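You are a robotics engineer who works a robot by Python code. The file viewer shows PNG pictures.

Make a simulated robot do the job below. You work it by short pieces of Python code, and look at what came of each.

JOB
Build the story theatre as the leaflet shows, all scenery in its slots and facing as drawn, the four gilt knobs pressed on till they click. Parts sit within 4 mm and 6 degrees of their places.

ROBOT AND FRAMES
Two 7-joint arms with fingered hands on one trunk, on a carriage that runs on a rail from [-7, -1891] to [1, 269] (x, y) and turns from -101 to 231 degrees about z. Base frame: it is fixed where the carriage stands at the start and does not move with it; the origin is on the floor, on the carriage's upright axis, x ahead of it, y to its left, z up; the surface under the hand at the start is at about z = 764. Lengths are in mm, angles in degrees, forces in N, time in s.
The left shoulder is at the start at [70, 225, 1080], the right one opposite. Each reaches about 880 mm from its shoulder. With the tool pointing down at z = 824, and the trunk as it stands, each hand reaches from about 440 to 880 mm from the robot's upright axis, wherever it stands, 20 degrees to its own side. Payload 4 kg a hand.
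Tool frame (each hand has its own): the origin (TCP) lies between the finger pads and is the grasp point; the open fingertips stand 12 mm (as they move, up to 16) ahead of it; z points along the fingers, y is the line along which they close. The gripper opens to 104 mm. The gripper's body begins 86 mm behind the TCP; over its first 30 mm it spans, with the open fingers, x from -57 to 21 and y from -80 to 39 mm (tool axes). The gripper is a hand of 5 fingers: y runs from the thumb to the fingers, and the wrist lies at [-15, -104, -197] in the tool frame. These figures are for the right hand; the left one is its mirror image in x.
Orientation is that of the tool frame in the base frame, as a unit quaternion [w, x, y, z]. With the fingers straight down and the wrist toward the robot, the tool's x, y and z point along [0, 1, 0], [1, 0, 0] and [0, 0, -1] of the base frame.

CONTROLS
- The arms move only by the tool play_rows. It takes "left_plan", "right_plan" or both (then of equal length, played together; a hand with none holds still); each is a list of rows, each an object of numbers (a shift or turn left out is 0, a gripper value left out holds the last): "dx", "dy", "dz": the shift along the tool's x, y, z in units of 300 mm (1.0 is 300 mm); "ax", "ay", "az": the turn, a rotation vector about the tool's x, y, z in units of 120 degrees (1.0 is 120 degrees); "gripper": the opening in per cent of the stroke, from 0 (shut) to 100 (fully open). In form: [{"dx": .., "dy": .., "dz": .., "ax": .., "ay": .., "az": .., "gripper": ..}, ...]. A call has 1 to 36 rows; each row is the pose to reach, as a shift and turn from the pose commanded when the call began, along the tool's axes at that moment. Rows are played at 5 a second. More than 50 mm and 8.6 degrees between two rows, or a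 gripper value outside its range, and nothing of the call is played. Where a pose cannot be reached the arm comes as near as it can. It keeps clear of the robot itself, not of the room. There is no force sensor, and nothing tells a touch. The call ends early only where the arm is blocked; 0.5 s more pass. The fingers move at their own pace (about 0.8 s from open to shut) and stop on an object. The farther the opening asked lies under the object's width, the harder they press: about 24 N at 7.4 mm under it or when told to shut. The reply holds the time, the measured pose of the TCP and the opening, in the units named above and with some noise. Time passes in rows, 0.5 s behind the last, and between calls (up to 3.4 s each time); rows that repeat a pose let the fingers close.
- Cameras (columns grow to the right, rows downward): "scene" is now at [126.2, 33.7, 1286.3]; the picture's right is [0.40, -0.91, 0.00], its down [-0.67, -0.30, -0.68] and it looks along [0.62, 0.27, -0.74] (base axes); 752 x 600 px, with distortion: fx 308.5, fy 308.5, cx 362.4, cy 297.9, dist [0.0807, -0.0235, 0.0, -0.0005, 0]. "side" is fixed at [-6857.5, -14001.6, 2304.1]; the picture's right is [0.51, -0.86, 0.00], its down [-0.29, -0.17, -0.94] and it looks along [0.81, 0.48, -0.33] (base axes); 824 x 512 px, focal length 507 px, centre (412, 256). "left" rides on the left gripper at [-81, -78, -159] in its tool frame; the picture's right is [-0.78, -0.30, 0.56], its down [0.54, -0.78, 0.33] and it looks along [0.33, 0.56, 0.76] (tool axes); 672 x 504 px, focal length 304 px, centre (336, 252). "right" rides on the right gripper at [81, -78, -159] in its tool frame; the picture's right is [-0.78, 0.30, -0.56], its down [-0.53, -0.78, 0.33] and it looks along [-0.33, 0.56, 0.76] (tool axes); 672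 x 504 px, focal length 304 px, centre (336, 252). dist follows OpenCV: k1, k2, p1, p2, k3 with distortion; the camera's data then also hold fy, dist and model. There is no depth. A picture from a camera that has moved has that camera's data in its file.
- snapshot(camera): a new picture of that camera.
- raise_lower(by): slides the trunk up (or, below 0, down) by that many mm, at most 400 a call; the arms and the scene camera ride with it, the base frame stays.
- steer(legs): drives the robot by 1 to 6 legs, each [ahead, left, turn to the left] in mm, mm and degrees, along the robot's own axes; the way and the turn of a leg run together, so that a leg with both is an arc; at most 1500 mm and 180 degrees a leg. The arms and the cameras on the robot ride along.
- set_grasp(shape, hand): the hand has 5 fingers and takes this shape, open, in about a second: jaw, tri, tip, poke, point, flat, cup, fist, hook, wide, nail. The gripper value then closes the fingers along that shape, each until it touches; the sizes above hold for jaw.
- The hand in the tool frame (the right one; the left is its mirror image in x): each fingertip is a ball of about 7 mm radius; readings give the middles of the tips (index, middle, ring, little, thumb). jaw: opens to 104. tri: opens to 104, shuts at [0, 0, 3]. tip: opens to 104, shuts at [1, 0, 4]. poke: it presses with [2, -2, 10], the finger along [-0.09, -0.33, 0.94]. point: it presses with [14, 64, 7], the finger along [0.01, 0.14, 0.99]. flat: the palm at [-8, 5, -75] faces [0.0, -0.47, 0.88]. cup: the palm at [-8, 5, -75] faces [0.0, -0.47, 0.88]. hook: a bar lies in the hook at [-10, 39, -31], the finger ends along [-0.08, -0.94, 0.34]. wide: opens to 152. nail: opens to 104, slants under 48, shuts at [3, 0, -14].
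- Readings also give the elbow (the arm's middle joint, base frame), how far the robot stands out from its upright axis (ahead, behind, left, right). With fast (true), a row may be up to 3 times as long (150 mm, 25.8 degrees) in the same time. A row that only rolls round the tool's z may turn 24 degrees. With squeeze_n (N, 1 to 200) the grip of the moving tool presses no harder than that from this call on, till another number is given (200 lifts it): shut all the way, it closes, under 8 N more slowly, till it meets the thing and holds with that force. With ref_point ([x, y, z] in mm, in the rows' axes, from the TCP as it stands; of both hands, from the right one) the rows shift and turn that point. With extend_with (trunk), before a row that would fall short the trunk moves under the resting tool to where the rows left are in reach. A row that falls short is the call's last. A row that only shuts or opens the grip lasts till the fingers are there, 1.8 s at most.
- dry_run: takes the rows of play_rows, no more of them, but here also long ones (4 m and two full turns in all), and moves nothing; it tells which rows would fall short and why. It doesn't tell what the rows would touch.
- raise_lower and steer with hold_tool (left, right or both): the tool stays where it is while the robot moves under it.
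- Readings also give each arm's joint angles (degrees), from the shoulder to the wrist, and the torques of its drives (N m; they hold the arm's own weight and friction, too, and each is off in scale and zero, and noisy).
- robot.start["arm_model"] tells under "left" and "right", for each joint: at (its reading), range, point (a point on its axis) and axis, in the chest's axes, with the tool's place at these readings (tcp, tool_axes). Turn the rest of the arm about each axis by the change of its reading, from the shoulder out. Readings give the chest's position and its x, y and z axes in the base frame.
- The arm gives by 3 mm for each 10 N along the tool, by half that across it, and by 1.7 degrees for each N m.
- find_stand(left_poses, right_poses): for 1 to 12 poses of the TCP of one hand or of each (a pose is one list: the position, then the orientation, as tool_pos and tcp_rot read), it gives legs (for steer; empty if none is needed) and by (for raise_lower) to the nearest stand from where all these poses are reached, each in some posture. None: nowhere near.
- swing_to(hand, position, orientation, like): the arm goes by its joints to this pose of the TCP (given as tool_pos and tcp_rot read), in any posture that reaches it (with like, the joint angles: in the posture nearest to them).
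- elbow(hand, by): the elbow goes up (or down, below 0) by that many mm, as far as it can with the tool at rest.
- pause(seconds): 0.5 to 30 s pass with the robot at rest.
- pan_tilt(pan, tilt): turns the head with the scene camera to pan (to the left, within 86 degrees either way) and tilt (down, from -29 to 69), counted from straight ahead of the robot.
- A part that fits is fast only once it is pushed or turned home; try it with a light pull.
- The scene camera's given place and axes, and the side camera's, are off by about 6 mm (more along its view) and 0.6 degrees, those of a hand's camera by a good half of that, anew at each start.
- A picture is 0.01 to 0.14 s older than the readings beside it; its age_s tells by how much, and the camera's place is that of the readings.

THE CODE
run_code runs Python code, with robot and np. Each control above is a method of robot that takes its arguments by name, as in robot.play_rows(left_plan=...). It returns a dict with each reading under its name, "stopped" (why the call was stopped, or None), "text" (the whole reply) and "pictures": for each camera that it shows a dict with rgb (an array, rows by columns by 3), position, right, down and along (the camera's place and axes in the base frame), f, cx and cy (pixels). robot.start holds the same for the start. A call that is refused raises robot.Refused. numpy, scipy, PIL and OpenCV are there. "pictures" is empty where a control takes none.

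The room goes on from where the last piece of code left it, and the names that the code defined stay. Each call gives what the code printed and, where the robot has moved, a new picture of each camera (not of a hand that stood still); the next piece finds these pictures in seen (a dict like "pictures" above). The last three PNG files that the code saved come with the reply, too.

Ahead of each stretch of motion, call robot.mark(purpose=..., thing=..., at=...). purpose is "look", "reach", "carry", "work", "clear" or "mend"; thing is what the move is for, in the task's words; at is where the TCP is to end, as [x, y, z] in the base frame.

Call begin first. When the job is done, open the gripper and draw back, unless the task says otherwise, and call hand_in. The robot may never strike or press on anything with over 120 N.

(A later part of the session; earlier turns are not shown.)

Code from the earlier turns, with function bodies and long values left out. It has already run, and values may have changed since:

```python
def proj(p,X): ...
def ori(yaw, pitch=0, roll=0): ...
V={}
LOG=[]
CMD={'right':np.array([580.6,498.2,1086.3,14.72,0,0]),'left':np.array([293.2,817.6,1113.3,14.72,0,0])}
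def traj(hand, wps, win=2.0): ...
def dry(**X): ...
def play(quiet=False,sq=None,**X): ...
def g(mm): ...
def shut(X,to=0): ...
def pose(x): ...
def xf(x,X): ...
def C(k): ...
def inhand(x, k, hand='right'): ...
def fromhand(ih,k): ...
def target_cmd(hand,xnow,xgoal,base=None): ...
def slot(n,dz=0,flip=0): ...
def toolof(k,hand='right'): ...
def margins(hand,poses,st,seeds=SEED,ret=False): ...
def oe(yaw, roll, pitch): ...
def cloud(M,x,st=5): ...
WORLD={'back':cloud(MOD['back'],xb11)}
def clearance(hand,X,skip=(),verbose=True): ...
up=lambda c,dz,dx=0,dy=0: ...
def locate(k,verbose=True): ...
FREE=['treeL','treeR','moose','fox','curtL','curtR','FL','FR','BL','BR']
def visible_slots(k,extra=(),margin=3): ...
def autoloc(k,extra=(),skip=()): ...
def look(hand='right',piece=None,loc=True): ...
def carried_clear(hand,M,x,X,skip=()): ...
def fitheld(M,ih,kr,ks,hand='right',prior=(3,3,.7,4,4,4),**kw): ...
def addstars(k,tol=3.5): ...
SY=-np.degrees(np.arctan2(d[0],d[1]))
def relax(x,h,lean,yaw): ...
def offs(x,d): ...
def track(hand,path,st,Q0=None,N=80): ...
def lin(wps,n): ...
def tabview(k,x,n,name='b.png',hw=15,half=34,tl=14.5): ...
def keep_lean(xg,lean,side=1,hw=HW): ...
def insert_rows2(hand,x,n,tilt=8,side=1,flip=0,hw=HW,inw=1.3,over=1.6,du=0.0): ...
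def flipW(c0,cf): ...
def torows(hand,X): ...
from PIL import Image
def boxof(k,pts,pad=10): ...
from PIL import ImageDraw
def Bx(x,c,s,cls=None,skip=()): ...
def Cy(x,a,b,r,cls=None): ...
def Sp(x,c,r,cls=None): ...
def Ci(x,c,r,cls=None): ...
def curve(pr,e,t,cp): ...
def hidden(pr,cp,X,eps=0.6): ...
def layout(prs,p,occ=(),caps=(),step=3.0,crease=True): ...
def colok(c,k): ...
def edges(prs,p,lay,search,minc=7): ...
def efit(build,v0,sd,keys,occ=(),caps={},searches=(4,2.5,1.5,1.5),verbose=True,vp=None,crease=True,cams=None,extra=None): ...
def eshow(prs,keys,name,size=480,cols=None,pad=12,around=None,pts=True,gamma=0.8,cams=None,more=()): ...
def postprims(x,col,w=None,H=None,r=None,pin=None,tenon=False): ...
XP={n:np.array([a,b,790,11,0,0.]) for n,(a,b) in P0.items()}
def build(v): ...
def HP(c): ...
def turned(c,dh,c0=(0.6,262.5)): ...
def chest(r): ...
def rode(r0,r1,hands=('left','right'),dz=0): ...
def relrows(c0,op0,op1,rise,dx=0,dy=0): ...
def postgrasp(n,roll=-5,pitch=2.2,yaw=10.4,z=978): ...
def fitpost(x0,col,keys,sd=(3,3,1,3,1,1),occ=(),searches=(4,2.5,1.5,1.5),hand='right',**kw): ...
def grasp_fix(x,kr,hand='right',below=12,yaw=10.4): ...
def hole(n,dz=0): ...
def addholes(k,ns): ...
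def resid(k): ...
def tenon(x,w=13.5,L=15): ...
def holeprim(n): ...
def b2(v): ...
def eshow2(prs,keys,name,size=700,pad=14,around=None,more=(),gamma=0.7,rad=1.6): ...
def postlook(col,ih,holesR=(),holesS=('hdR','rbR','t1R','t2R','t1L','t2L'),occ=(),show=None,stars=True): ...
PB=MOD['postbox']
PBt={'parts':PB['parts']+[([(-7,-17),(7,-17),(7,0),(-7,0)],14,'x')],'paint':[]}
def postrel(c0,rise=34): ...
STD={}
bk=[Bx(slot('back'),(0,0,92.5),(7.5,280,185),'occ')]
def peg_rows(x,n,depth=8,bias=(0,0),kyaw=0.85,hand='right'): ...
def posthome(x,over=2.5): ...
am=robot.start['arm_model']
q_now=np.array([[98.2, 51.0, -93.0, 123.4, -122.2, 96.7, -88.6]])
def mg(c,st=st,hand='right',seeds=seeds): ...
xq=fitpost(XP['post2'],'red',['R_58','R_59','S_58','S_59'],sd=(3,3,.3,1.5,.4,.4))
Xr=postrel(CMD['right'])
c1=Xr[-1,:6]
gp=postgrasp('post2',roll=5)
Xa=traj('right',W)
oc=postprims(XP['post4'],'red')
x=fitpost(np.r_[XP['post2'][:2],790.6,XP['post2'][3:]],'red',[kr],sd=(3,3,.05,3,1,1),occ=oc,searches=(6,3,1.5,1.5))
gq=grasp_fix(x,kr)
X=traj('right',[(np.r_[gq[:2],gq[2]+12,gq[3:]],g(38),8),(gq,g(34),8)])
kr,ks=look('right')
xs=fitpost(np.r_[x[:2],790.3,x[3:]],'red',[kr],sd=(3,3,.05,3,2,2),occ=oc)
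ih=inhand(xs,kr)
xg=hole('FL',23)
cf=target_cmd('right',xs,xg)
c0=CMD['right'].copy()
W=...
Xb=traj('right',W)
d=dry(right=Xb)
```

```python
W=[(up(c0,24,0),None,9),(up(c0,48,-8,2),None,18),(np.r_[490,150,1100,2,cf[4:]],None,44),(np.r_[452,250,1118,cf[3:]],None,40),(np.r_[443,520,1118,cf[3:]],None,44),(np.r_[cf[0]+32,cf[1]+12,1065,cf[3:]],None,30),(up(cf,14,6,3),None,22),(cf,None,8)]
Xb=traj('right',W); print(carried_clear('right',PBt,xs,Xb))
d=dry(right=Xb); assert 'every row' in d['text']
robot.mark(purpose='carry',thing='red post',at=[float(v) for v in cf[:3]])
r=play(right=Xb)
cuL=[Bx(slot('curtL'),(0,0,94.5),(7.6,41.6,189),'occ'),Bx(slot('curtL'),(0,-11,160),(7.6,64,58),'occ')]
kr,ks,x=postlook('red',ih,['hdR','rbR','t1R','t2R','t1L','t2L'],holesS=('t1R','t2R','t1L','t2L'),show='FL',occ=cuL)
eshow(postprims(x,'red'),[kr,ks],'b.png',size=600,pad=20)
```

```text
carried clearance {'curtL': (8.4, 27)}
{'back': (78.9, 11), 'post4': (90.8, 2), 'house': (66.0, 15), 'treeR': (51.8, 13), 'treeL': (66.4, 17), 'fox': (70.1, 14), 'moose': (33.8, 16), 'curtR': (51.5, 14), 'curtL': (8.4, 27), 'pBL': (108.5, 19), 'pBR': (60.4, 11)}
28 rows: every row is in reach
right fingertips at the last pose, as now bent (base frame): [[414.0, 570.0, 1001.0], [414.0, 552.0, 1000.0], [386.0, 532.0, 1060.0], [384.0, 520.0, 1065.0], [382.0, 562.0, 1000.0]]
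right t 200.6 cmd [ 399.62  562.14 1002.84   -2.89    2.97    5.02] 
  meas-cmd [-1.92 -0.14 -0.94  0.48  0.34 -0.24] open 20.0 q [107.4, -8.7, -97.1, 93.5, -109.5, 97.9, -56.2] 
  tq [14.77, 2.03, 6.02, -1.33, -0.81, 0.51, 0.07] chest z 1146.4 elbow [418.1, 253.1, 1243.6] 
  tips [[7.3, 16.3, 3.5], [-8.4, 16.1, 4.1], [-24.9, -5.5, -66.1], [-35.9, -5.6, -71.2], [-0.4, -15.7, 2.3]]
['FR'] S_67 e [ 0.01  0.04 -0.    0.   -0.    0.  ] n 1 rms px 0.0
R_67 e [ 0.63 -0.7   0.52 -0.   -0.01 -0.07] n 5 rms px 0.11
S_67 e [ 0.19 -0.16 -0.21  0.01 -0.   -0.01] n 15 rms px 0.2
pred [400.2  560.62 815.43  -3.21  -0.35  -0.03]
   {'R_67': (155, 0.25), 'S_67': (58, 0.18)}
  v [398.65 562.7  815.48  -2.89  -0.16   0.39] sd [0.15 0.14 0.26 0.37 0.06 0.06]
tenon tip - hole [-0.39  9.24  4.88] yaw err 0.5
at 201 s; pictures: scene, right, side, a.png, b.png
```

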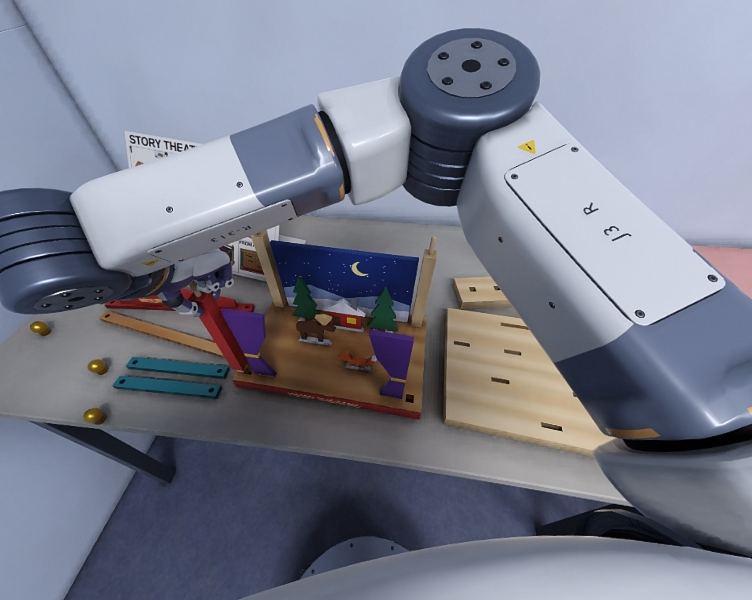

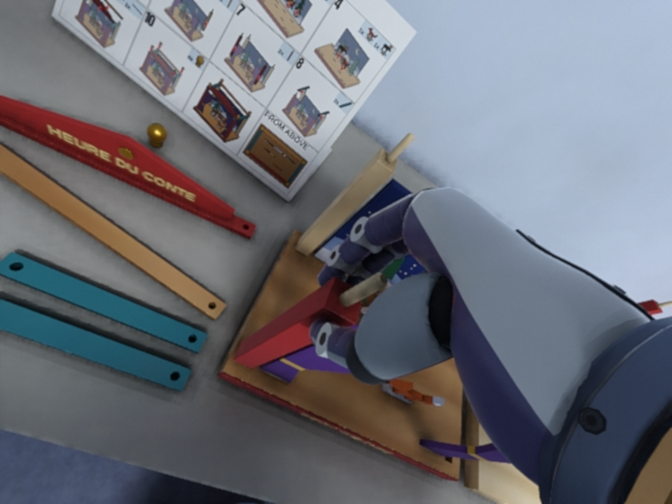

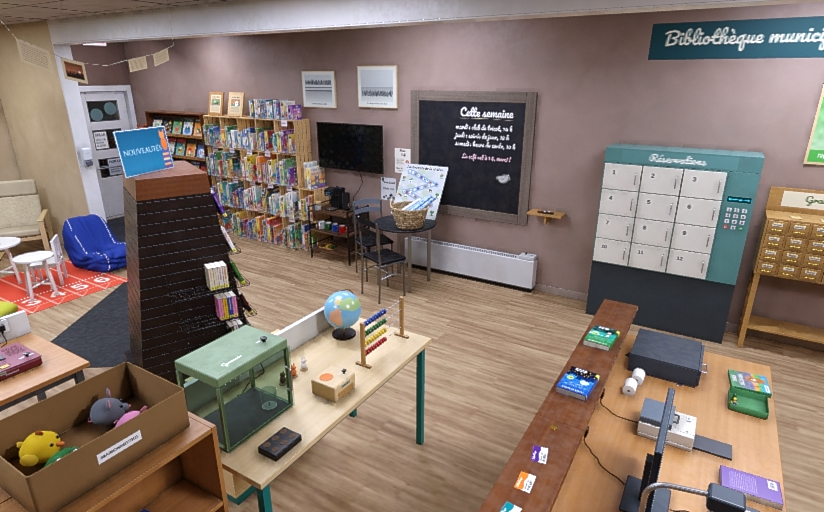

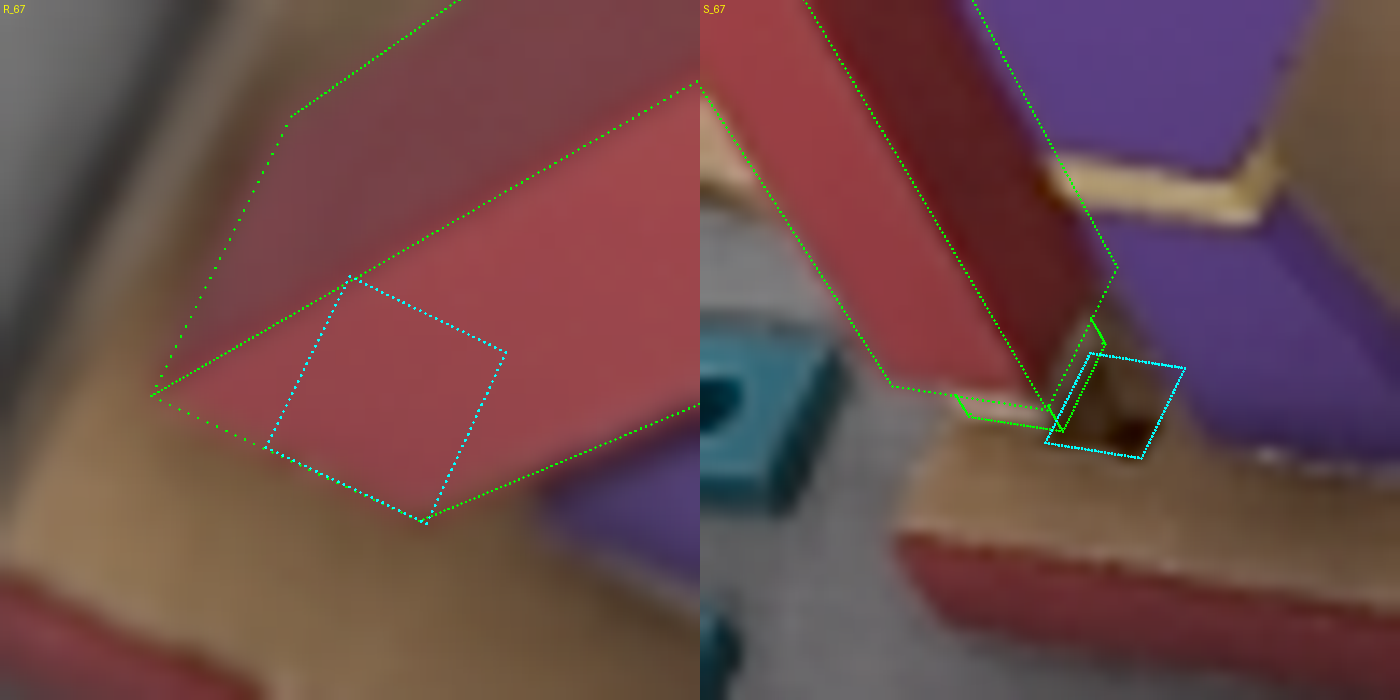

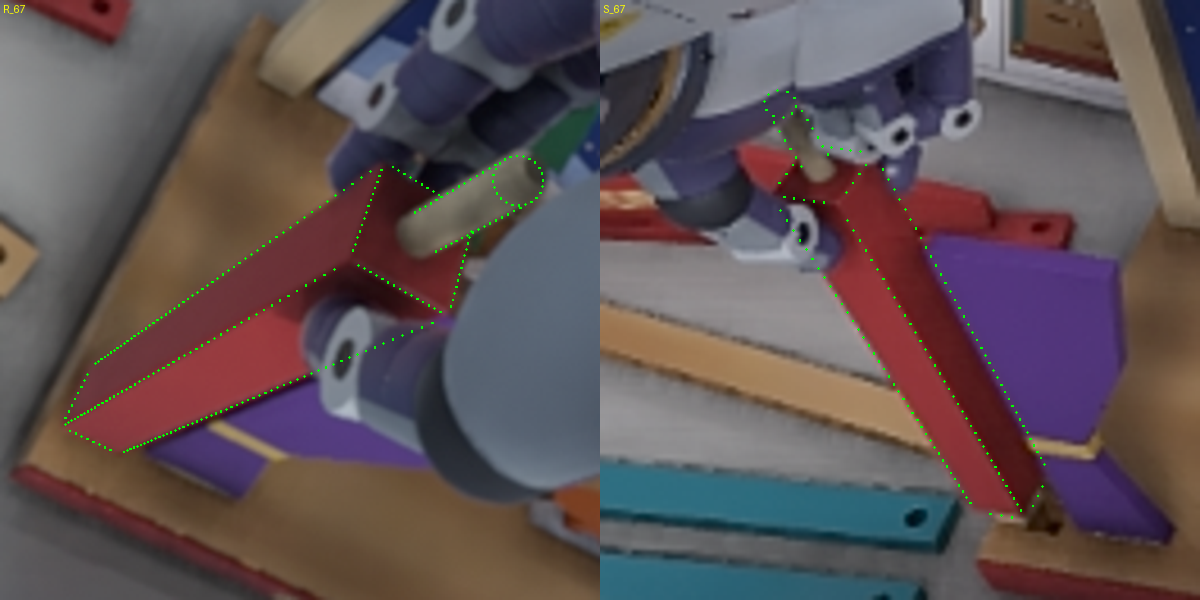

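```python
ih=inhand(x,kr)
xg=hole('FL',18.6); xg[1]+=0.3
c1=target_cmd('right',x,xg); print(c1-CMD['right'])
X=traj('right',[(c1,None,3.5,1.0)])
r=play(right=X)
HL=['hdR','rbR','t1R','t2R','t1L','t2L']
kr,ks,x=postlook('red',ih,HL,holesS=('t1R','t2R','t1L','t2L'),show='FL',occ=cuL)
```

```text
[ 1.04 -7.59 -2.28 -0.46 -0.16 -0.39]
right t 201.8 cmd [ 400.66  554.55 1000.56   -3.35    2.8     4.62] 
  meas-cmd [-1.26 -1.45  0.84  0.46  0.4   0.08] open 20.0 q [107.3, -7.7, -97.3, 95.2, -109.4, 98.3, -55.2] 
  tq [15.02, 2.6, 5.89, -1.06, -0.91, 0.54, 0.07] chest z 1146.4 elbow [418.6, 244.9, 1246.3] 
  tips [[7.3, 16.3, 3.5], [-8.4, 16.1, 4.1], [-24.9, -5.5, -66.1], [-35.9, -5.6, -71.2], [-0.4, -15.7, 2.3]]
['FR'] S_68 e [-0.04  0.09 -0.03  0.01  0.    0.  ] n 1 rms px 0.01
R_68 e [ 0.33  0.2  -0.75  0.07 -0.01 -0.06] n 6 rms px 0.09
S_68 e [ 0.08 -0.12 -0.2   0.02  0.01 -0.02] n 14 rms px 0.18
pred [399.31 554.61 812.81  -3.39  -0.1    0.48]
   {'R_68': (158, 0.37), 'S_68': (57, 0.2)}
  v [399.41 554.58 813.43  -3.    -0.21   0.38] sd [0.15 0.13 0.27 0.39 0.06 0.05]
tenon tip - hole [0.38 1.12 2.83] yaw err 0.4
at 202 s; pictures: scene, right, side, a.png
```

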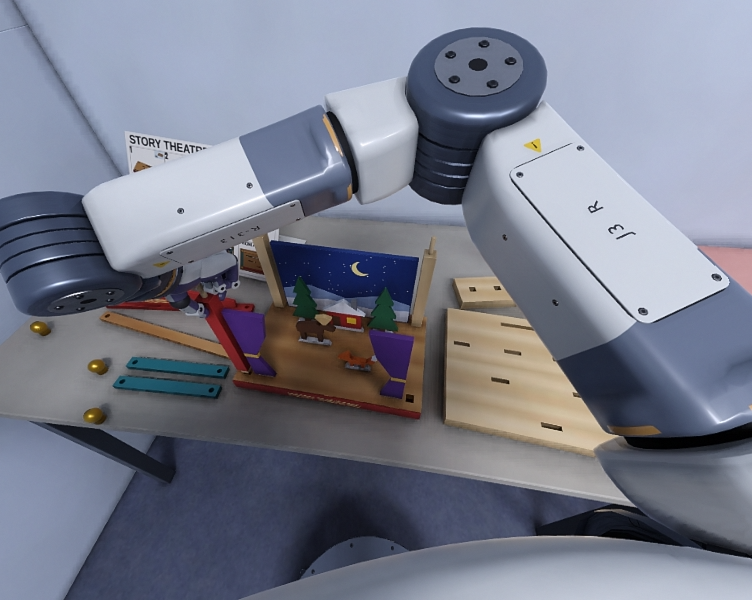

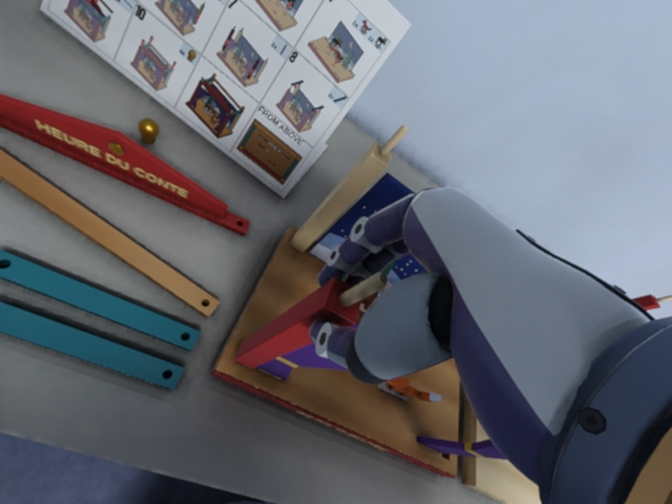

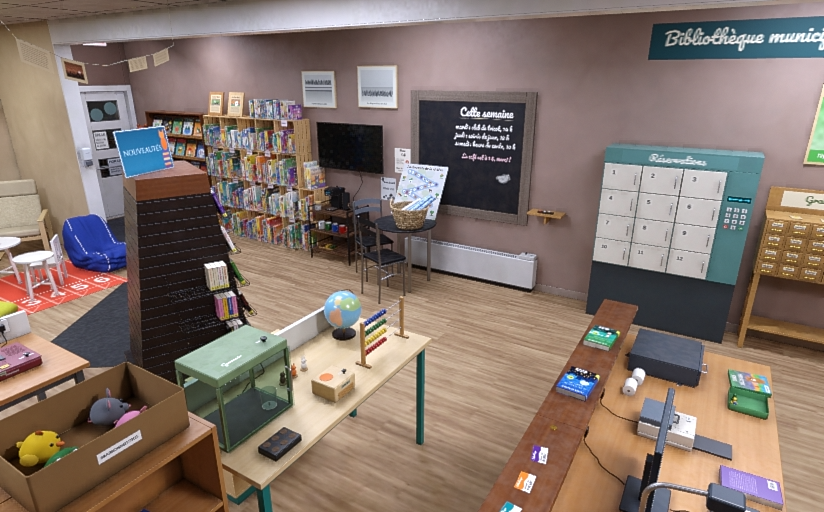

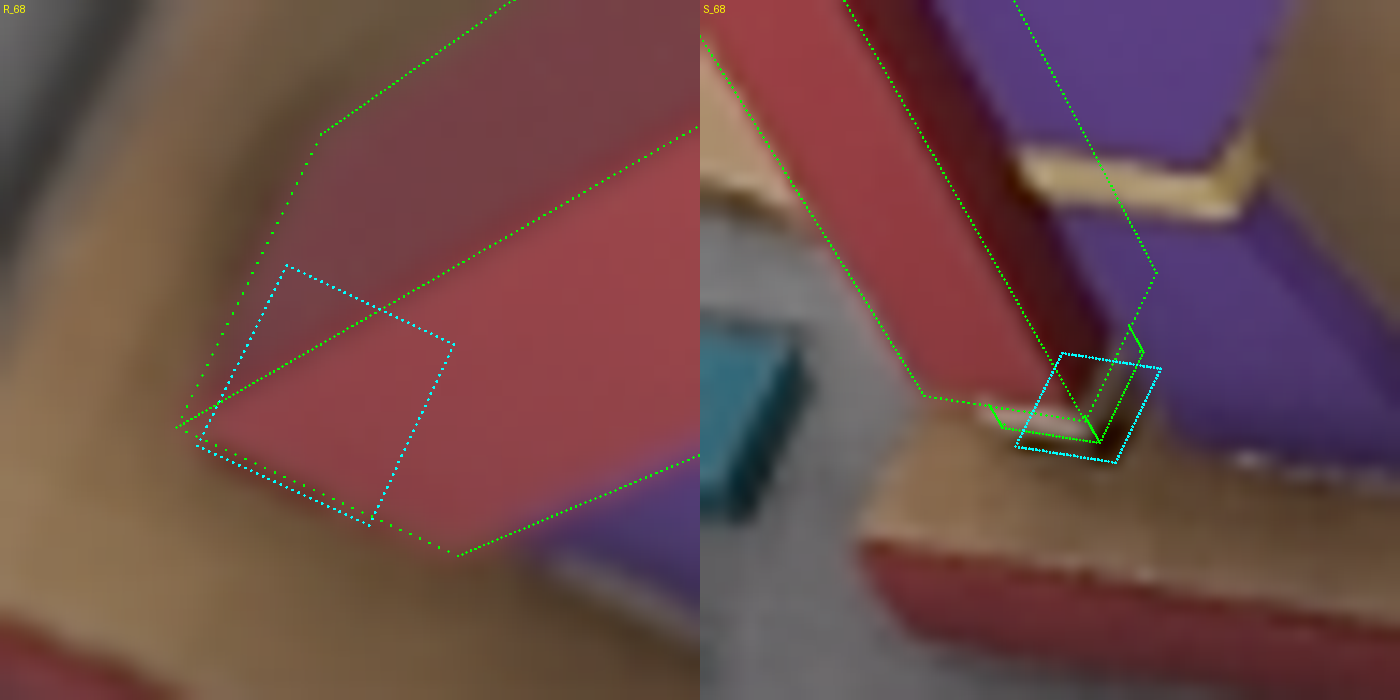

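```python
ih=inhand(x,kr)
X=peg_rows(x,'FL',bias=(0,-0.2)); print(np.round(X,2))
r=play(right=X)
kr,ks,x=postlook('red',ih,HL,holesS=('t1R','t2R','t1L','t2L'),show='FL',occ=cuL)
```

```text
[[400.28 553.23 999.94  -3.66   2.8    4.62   0.  ]
 [400.28 553.23 999.03  -3.66   2.8    4.62   0.  ]
 [400.28 553.23 998.13  -3.66   2.8    4.62   0.  ]
 [400.28 553.23 996.83  -3.66   2.8    4.62   0.  ]
 [400.28 553.23 995.03  -3.66   2.8    4.62   0.  ]
 [400.28 553.23 992.73  -3.66   2.8    4.62   0.  ]
 [400.28 553.23 989.73  -3.66   2.8    4.62   0.  ]]
right t 203.6 cmd [400.28 553.23 989.73  -3.66   2.8    4.62] 
  meas-cmd [-2.08  0.97  1.37  0.3   0.14  0.  ] open 20.1 q [103.1, -7.7, -95.5, 95.1, -113.0, 101.2, -55.5] 
  tq [12.75, 2.11, 5.05, -0.75, -0.31, 0.32, 0.0] chest z 1148.2 elbow [424.2, 247.0, 1221.5] 
  tips [[8.1, 14.4, 3.1], [-8.9, 13.8, 3.1], [-24.9, -5.5, -66.1], [-35.9, -5.6, -71.2], [-0.4, -15.7, 2.3]]
['FR'] S_69 e [-0.    0.09 -0.01  0.01  0.    0.  ] n 1 rms px 0.01
R_69 e [ 0.79 -0.07 -0.01 -0.01 -0.04  0.01] n 4 rms px 0.03
S_69 e [ 0.12 -0.09 -0.27  0.01  0.   -0.01] n 14 rms px 0.18
pred [398.19 553.48 803.83  -3.36  -0.08   0.06]
   {'R_69': (139, 0.39), 'S_69': (51, 0.21)}
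  v [400.32 551.18 806.19  -3.62  -0.83  -0.61] sd [0.18 0.17 0.3  0.4  0.08 0.07]
tenon tip - hole [ 1.45 -2.57 -4.41] yaw err -0.3
at 204 s; pictures: scene, right, side, a.png
```

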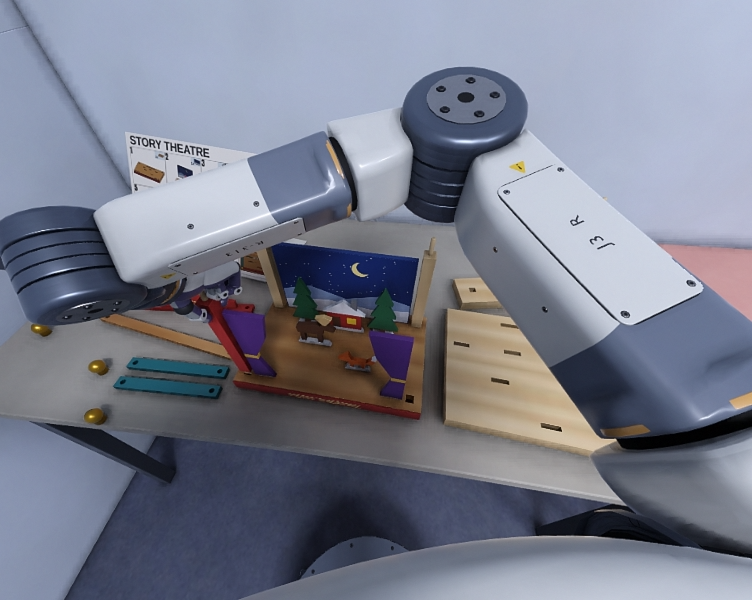

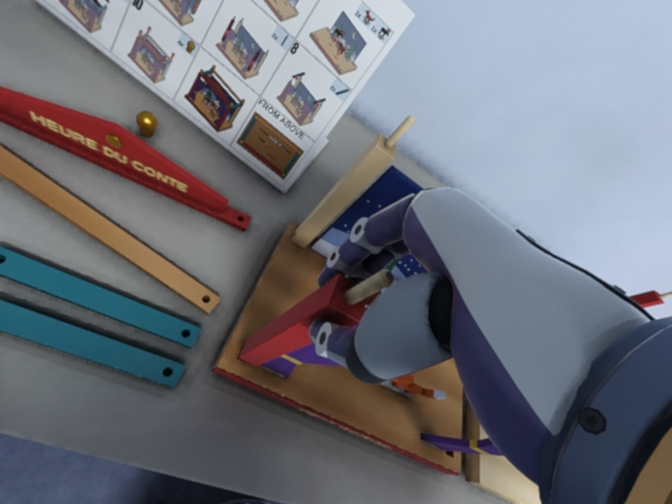

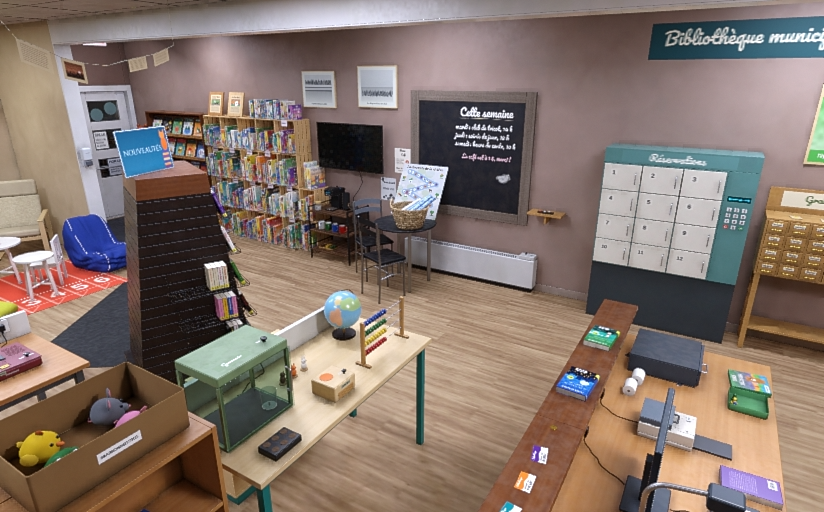

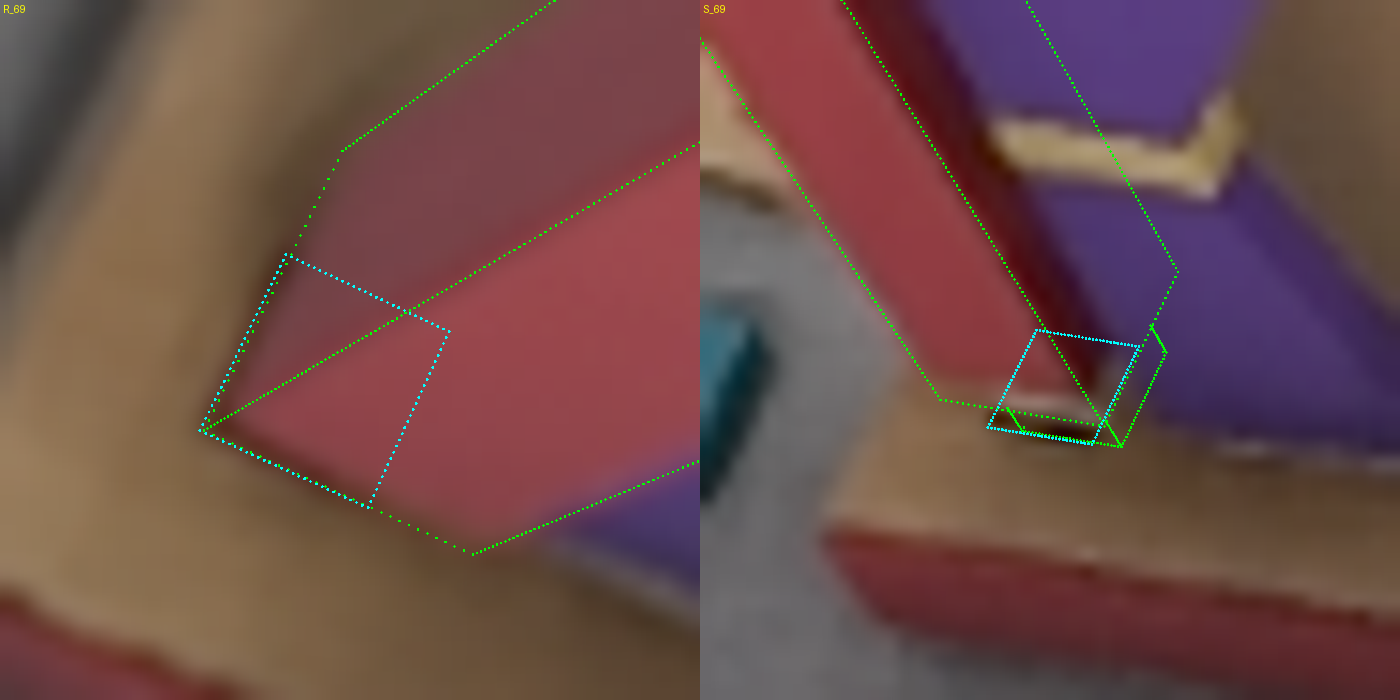

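```python
x_a=fitpost(np.r_[x[:2],810.6,x[3:]],'red',[kr,ks],sd=(4,4,4,4,3,3),searches=(3,2,1.5,1.5),occ=cuL)
x_b=fitpost(np.r_[x_a[:2],810.6,x_a[3:]],'red',[kr,ks],sd=(4,4,.3,4,3,3),searches=(2,1.5,1.5),occ=cuL)
for q in (x_a,x_b): print('tip-hole',np.round(np.ravel(xf(q,np.array([0,0,-16.])))-hole('FL')[:3],2))
eshow2(postprims(x_a,'red')+tenon(x_a),[kr,ks],'a.png',pad=18,around=[x_a[:3],hole('FL')[:3]],more=holeprim('FL'))
ims=[]
for k in ['S_47','S_67','S_68','S_69']:
    p=C(k); u=np.ravel(proj(p,hole('FL')[:3])); 
    M_=np.array([[1/24,0,u[0]-450/24/2*2*0.5-0],[0,1/24,u[1]-450/24/2]]); 
    import cv2
    im=cv2.warpAffine((255*(p['rgb']/255.)**0.6).astype('uint8'),np.array([[1/18,0,u[0]-225/18],[0,1/18,u[1]-225/18]]),(450,450),flags=cv2.INTER_CUBIC|cv2.WARP_INVERSE_MAP)
    im=Image.fromarray(im); d=ImageDraw.Draw(im)
    cs=np.array([np.ravel(xf(hole('FL'),np.array([a,b,0.]))) for a,b in((-7,-7),(-7,7),(7,7),(7,-7))]); q=(proj(p,cs)-u)*18+225
    for w in q: d.ellipse([w[0]-2,w[1]-2,w[0]+2,w[1]+2],fill=(0,255,255))
    ims.append(im)
W_=Image.new('RGB',(1800,450)); [W_.paste(im,(450*i,0)) for i,im in enumerate(ims)]; W_.save('b.png')
```

```text
{'R_69': (156, 0.3), 'S_69': (52, 0.17)}
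  v [400.61 551.01 810.08  -3.86  -1.12  -0.75] sd [0.14 0.14 0.3  0.37 0.07 0.06]
   {'R_69': (152, 0.31), 'S_69': (51, 0.18)}
  v [400.6  551.03 810.4   -3.81  -1.15  -0.77] sd [0.15 0.14 0.22 0.37 0.06 0.05]
tip-hole [ 1.81 -2.78 -0.52]
tip-hole [ 1.81 -2.77 -0.19]
at 204 s; pictures: a.png, b.png
```

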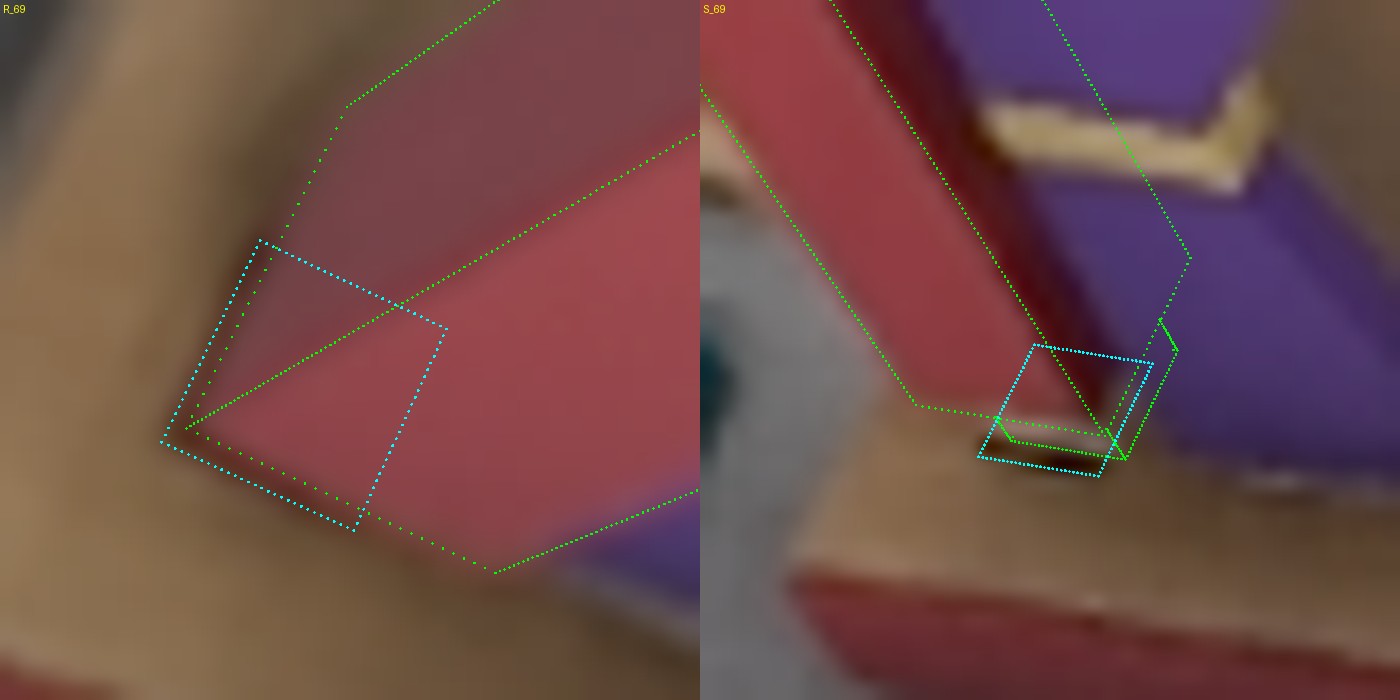

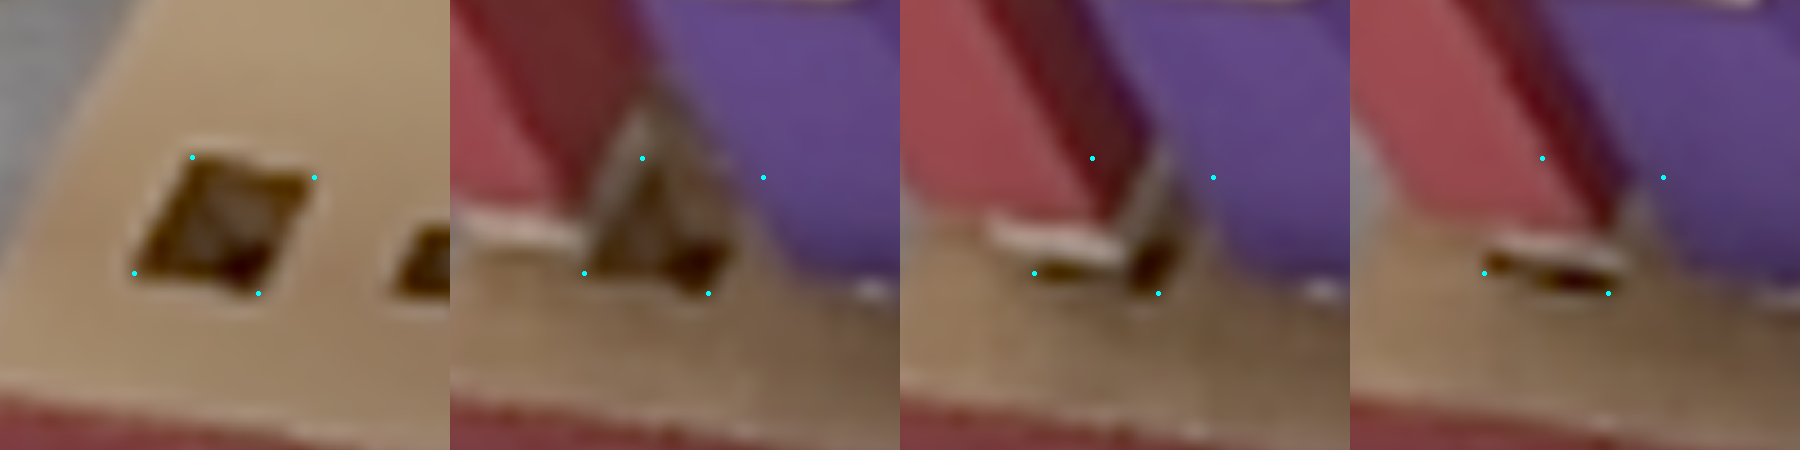

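```python
ih=inhand(x_b,kr)
robot.mark(purpose='mend',thing='red post',at=[float(v) for v in up(CMD['right'],-14)[:3]])
c=CMD['right'].copy()
X=np.array([np.r_[up(c,1.8),0],np.r_[up(c,3.4,0,0.5),0]])
r=play(right=X)
def postlook(col,ih,holesR=(),holesS=('hdR','rbR','t1R','t2R','t1L','t2L'),occ=(),show=None,stars=True,sz=.6,yaw0=SY):
    kr,ks=look('right',piece=(PBt,ih))
    for k,hs in ((kr,holesR),(ks,holesS)):
        if stars: addstars(k)
        addholes(k,hs); locate(k)
    xp=fromhand(ih,kr); print('pred',xp)
    x=fitpost(xp,col,[kr,ks],sd=(4,4,sz,4,3,3),searches=(4,2,1.5,1.5),occ=occ)
    xz=fitpost(x,col,[kr,ks],sd=(4,4,6,4,3,3),searches=(3,2,1.5),occ=occ,verbose=False); print('z free',xz)
    if show: 
        eshow2(postprims(x,col)+tenon(x),[kr,ks],'a.png',pad=20,around=[x[:3],hole(show)[:3]],more=holeprim(show))
        print('tenon tip - hole',np.round(np.ravel(xf(x,np.array([0,0,-16.])))-hole(show)[:3],2),'yaw err',round(x[3]-yaw0,1))
    return kr,ks,x
kr,ks,x=postlook('red',ih,HL,holesS=('t1R','t2R','t1L','t2L'),show='FL',occ=cuL,sz=1)
```

```text
right t 204.5 cmd [400.28 553.73 993.13  -3.66   2.8    4.62] 
  meas-cmd [-4.78 -0.73 -1.33  0.38  0.23 -0.08] open 17.9 q [103.3, -7.7, -95.4, 95.2, -112.8, 101.2, -55.6] 
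  tq [15.34, 2.65, 6.86, -0.68, -0.83, 0.47, 0.08] chest z 1148.2 elbow [429.7, 247.7, 1224.9] 
  tips [[7.2, 13.6, 3.4], [-9.0, 14.5, 1.8], [-24.9, -5.5, -66.1], [-35.9, -5.6, -71.2], [0.3, -14.1, 2.1]]
['FR'] S_70 e [ 0.02  0.05  0.    0.   -0.    0.  ] n 1 rms px 0.0
R_70 e [ 0.42  0.15 -0.09  0.01 -0.01 -0.01] n 4 rms px 0.06
S_70 e [ 0.11 -0.15 -0.19  0.01 -0.   -0.02] n 14 rms px 0.18
pred [399.79 550.12 811.06  -3.73  -1.08  -0.88]
   {'R_70': (152, 0.34), 'S_70': (50, 0.23)}
  v [400.48 550.65 810.85  -3.42  -1.19  -0.7 ] sd [0.15 0.15 0.33 0.38 0.08 0.06]
z free [400.47 550.66 810.84  -3.42  -1.19  -0.7 ]
tenon tip - hole [ 1.7  -3.13  0.25] yaw err -0.1
at 204 s; pictures: scene, side, a.png
```

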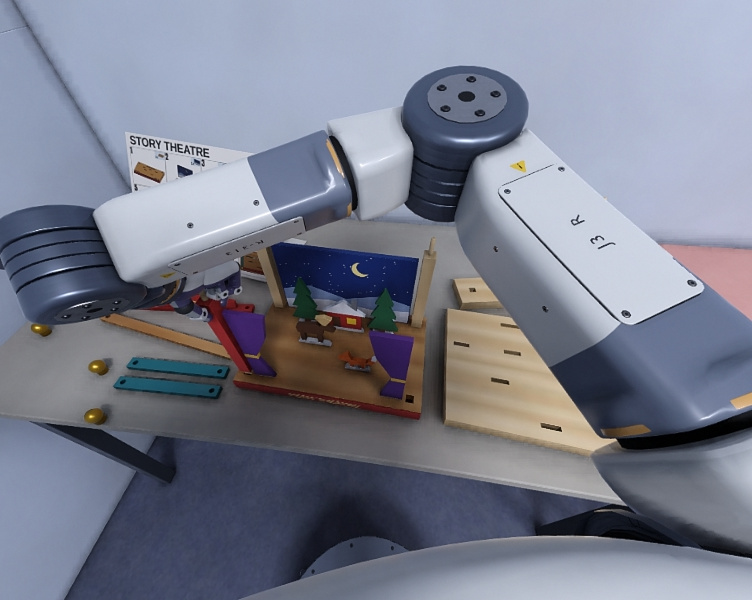

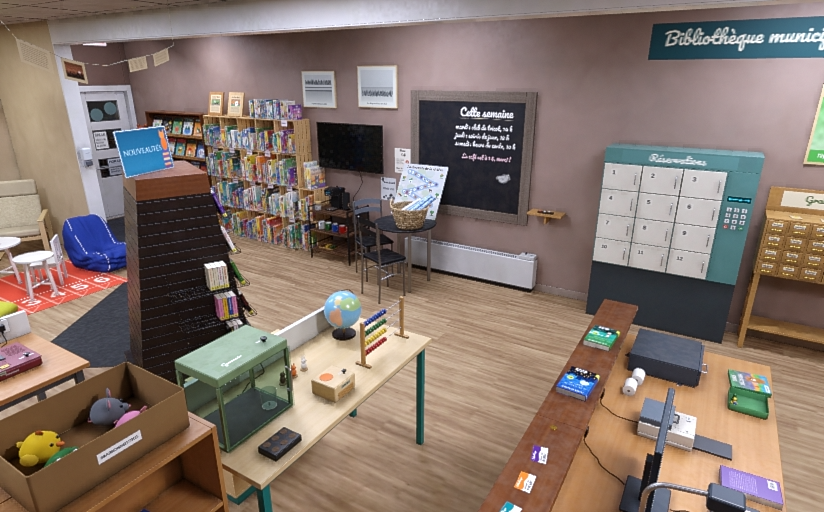

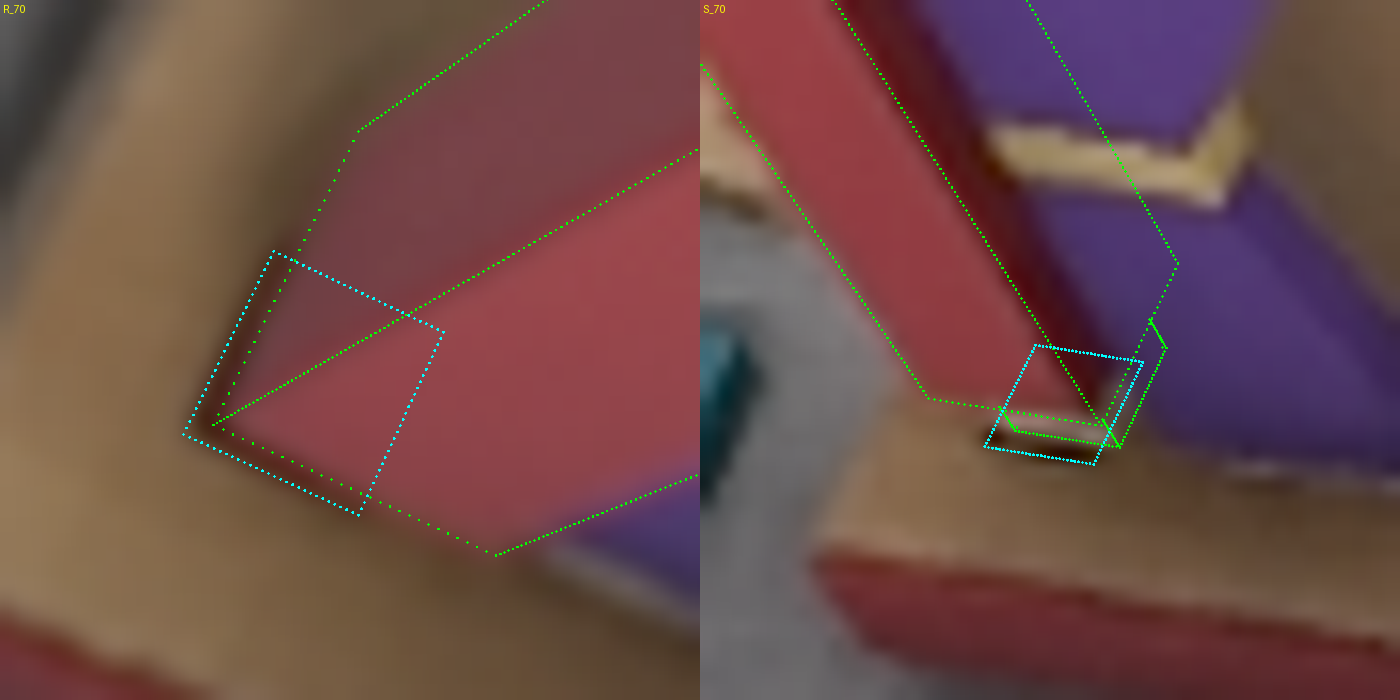

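```python
ih=inhand(x,kr)
xg=hole('FL',17.4)
c1=target_cmd('right',x,xg); print(c1-CMD['right'])
c=CMD['right'].copy()
X=np.array([np.r_[up(c+(c1-c)*0.3,0.9),0],np.r_[up(c+(c1-c)*0.75,0.6),0],np.r_[c1,0]])
r=play(right=X)
kr,ks,x=postlook('red',ih,HL,holesS=('t1R','t2R','t1L','t2L'),show='FL',occ=cuL,sz=1)
```

```text
[ 2.28  0.45  1.14  0.04 -1.2   0.7 ]
right t 205.3 cmd [402.55 554.18 994.27  -3.62   1.61   5.32] 
  meas-cmd [-3.05 -0.68 -0.67  0.45  0.36 -0.24] open 14.8 q [103.1, -7.0, -95.0, 95.2, -112.6, 100.5, -55.9] 
  tq [15.56, 2.06, 6.69, -1.05, -0.82, 0.5, 0.03] chest z 1148.2 elbow [427.8, 240.6, 1224.3] 
  tips [[7.8, 13.5, 4.3], [-8.5, 14.1, 3.4], [-24.9, -5.5, -66.1], [-35.9, -5.6, -71.2], [-1.2, -13.3, 3.6]]
['FR'] S_71 e [ 0.01  0.1  -0.    0.01 -0.    0.  ] n 1 rms px 0.01
R_71 e [ 0.78 -0.09 -0.59 -0.01 -0.01 -0.04] n 4 rms px 0.08
S_71 e [ 0.12 -0.15 -0.21  0.02  0.   -0.01] n 14 rms px 0.18
pred [399.63 553.39 813.44  -3.39  -0.25  -0.14]
   {'R_71': (145, 0.32), 'S_71': (51, 0.23)}
  v [399.9  550.98 812.28  -1.27  -0.28  -0.76] sd [0.15 0.14 0.32 0.38 0.07 0.06]
z free [399.87 551.05 812.39  -1.29  -0.26  -0.72]
tenon tip - hole [ 0.88 -2.8   1.68] yaw err 2.1
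at 205 s; pictures: scene, side, a.png
```

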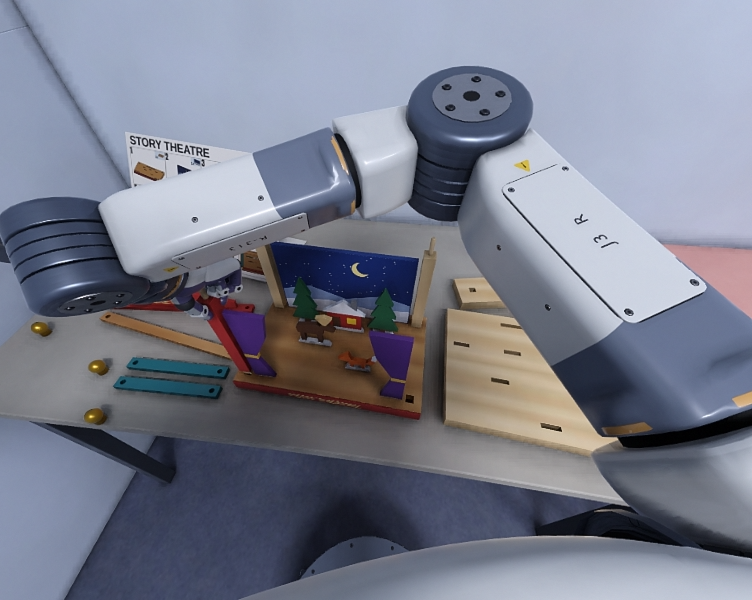

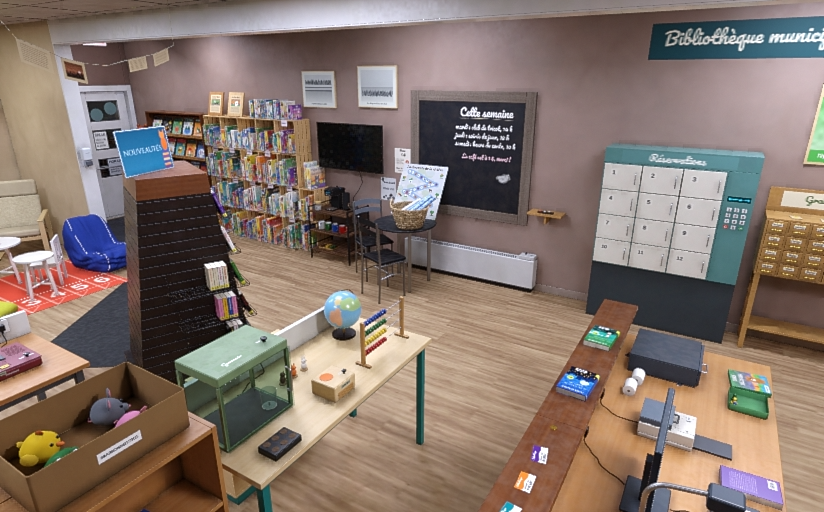

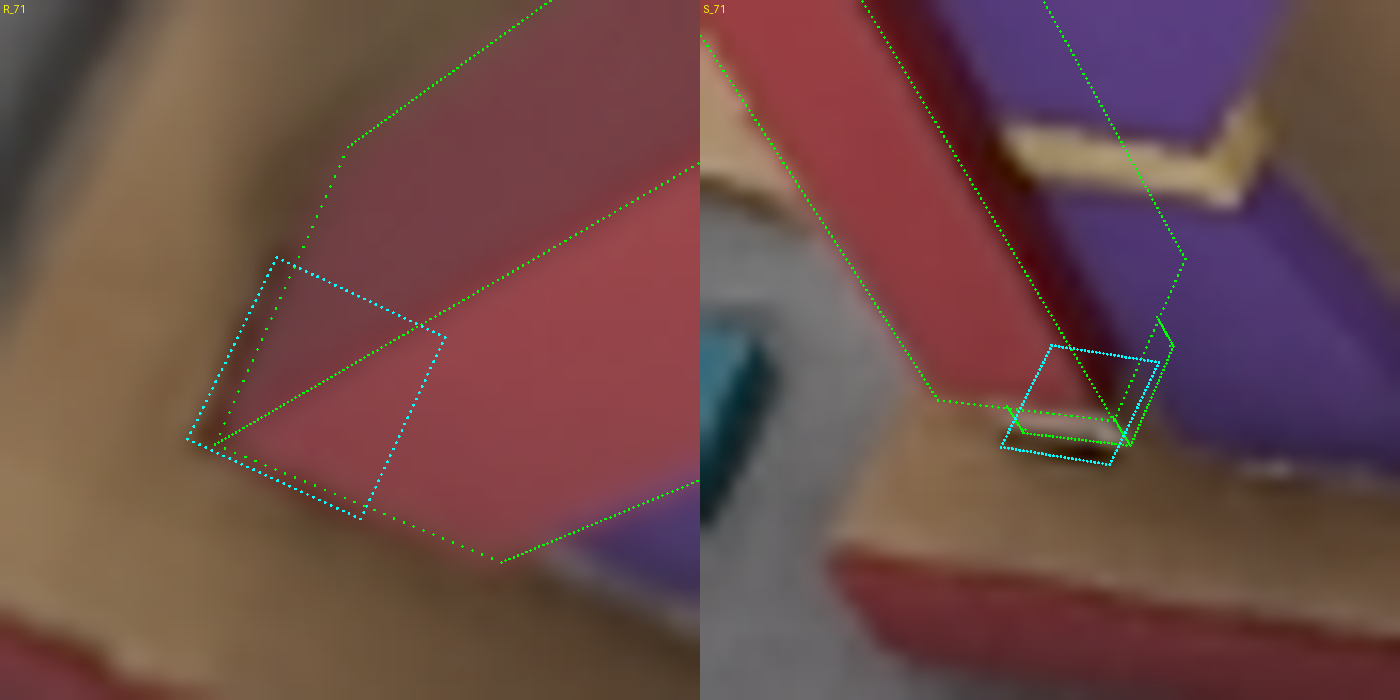

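```python
ims=[]
for k in ['R_68','R_69','R_70','R_71']:
    ims.append(Image.fromarray((255*(V[k]['rgb']/255.)**0.6).astype('uint8')).crop((225,225,405,385)).resize((900,800),Image.BICUBIC))
W_=Image.new('RGB',(1800,1600)); [W_.paste(im,(900*(i%2),800*(i//2))) for i,im in enumerate(ims)]; W_.save('a.png')
for k,xx in (('R_71',x),):
    t=toolof(k); T=ori(*t[3:]); P,R=pose(xx)
    for h in (170,180,200): print(h,np.round(T.T@(np.ravel(xf(xx,np.array([0,0,h*1.])))-t[:3]),1))
print([ (l.get('right_opening') if isinstance(l,dict) else None) for l in LOG[-6:]])
```

```text
170 [-0.9 -0.6 12.1]
180 [ 0.1 -0.3  2.1]
200 [  2.1   0.3 -17.7]
[20.9, 20.0, 20.0, 20.1, 17.9, 14.8]
at 205 s; pictures: a.png
```

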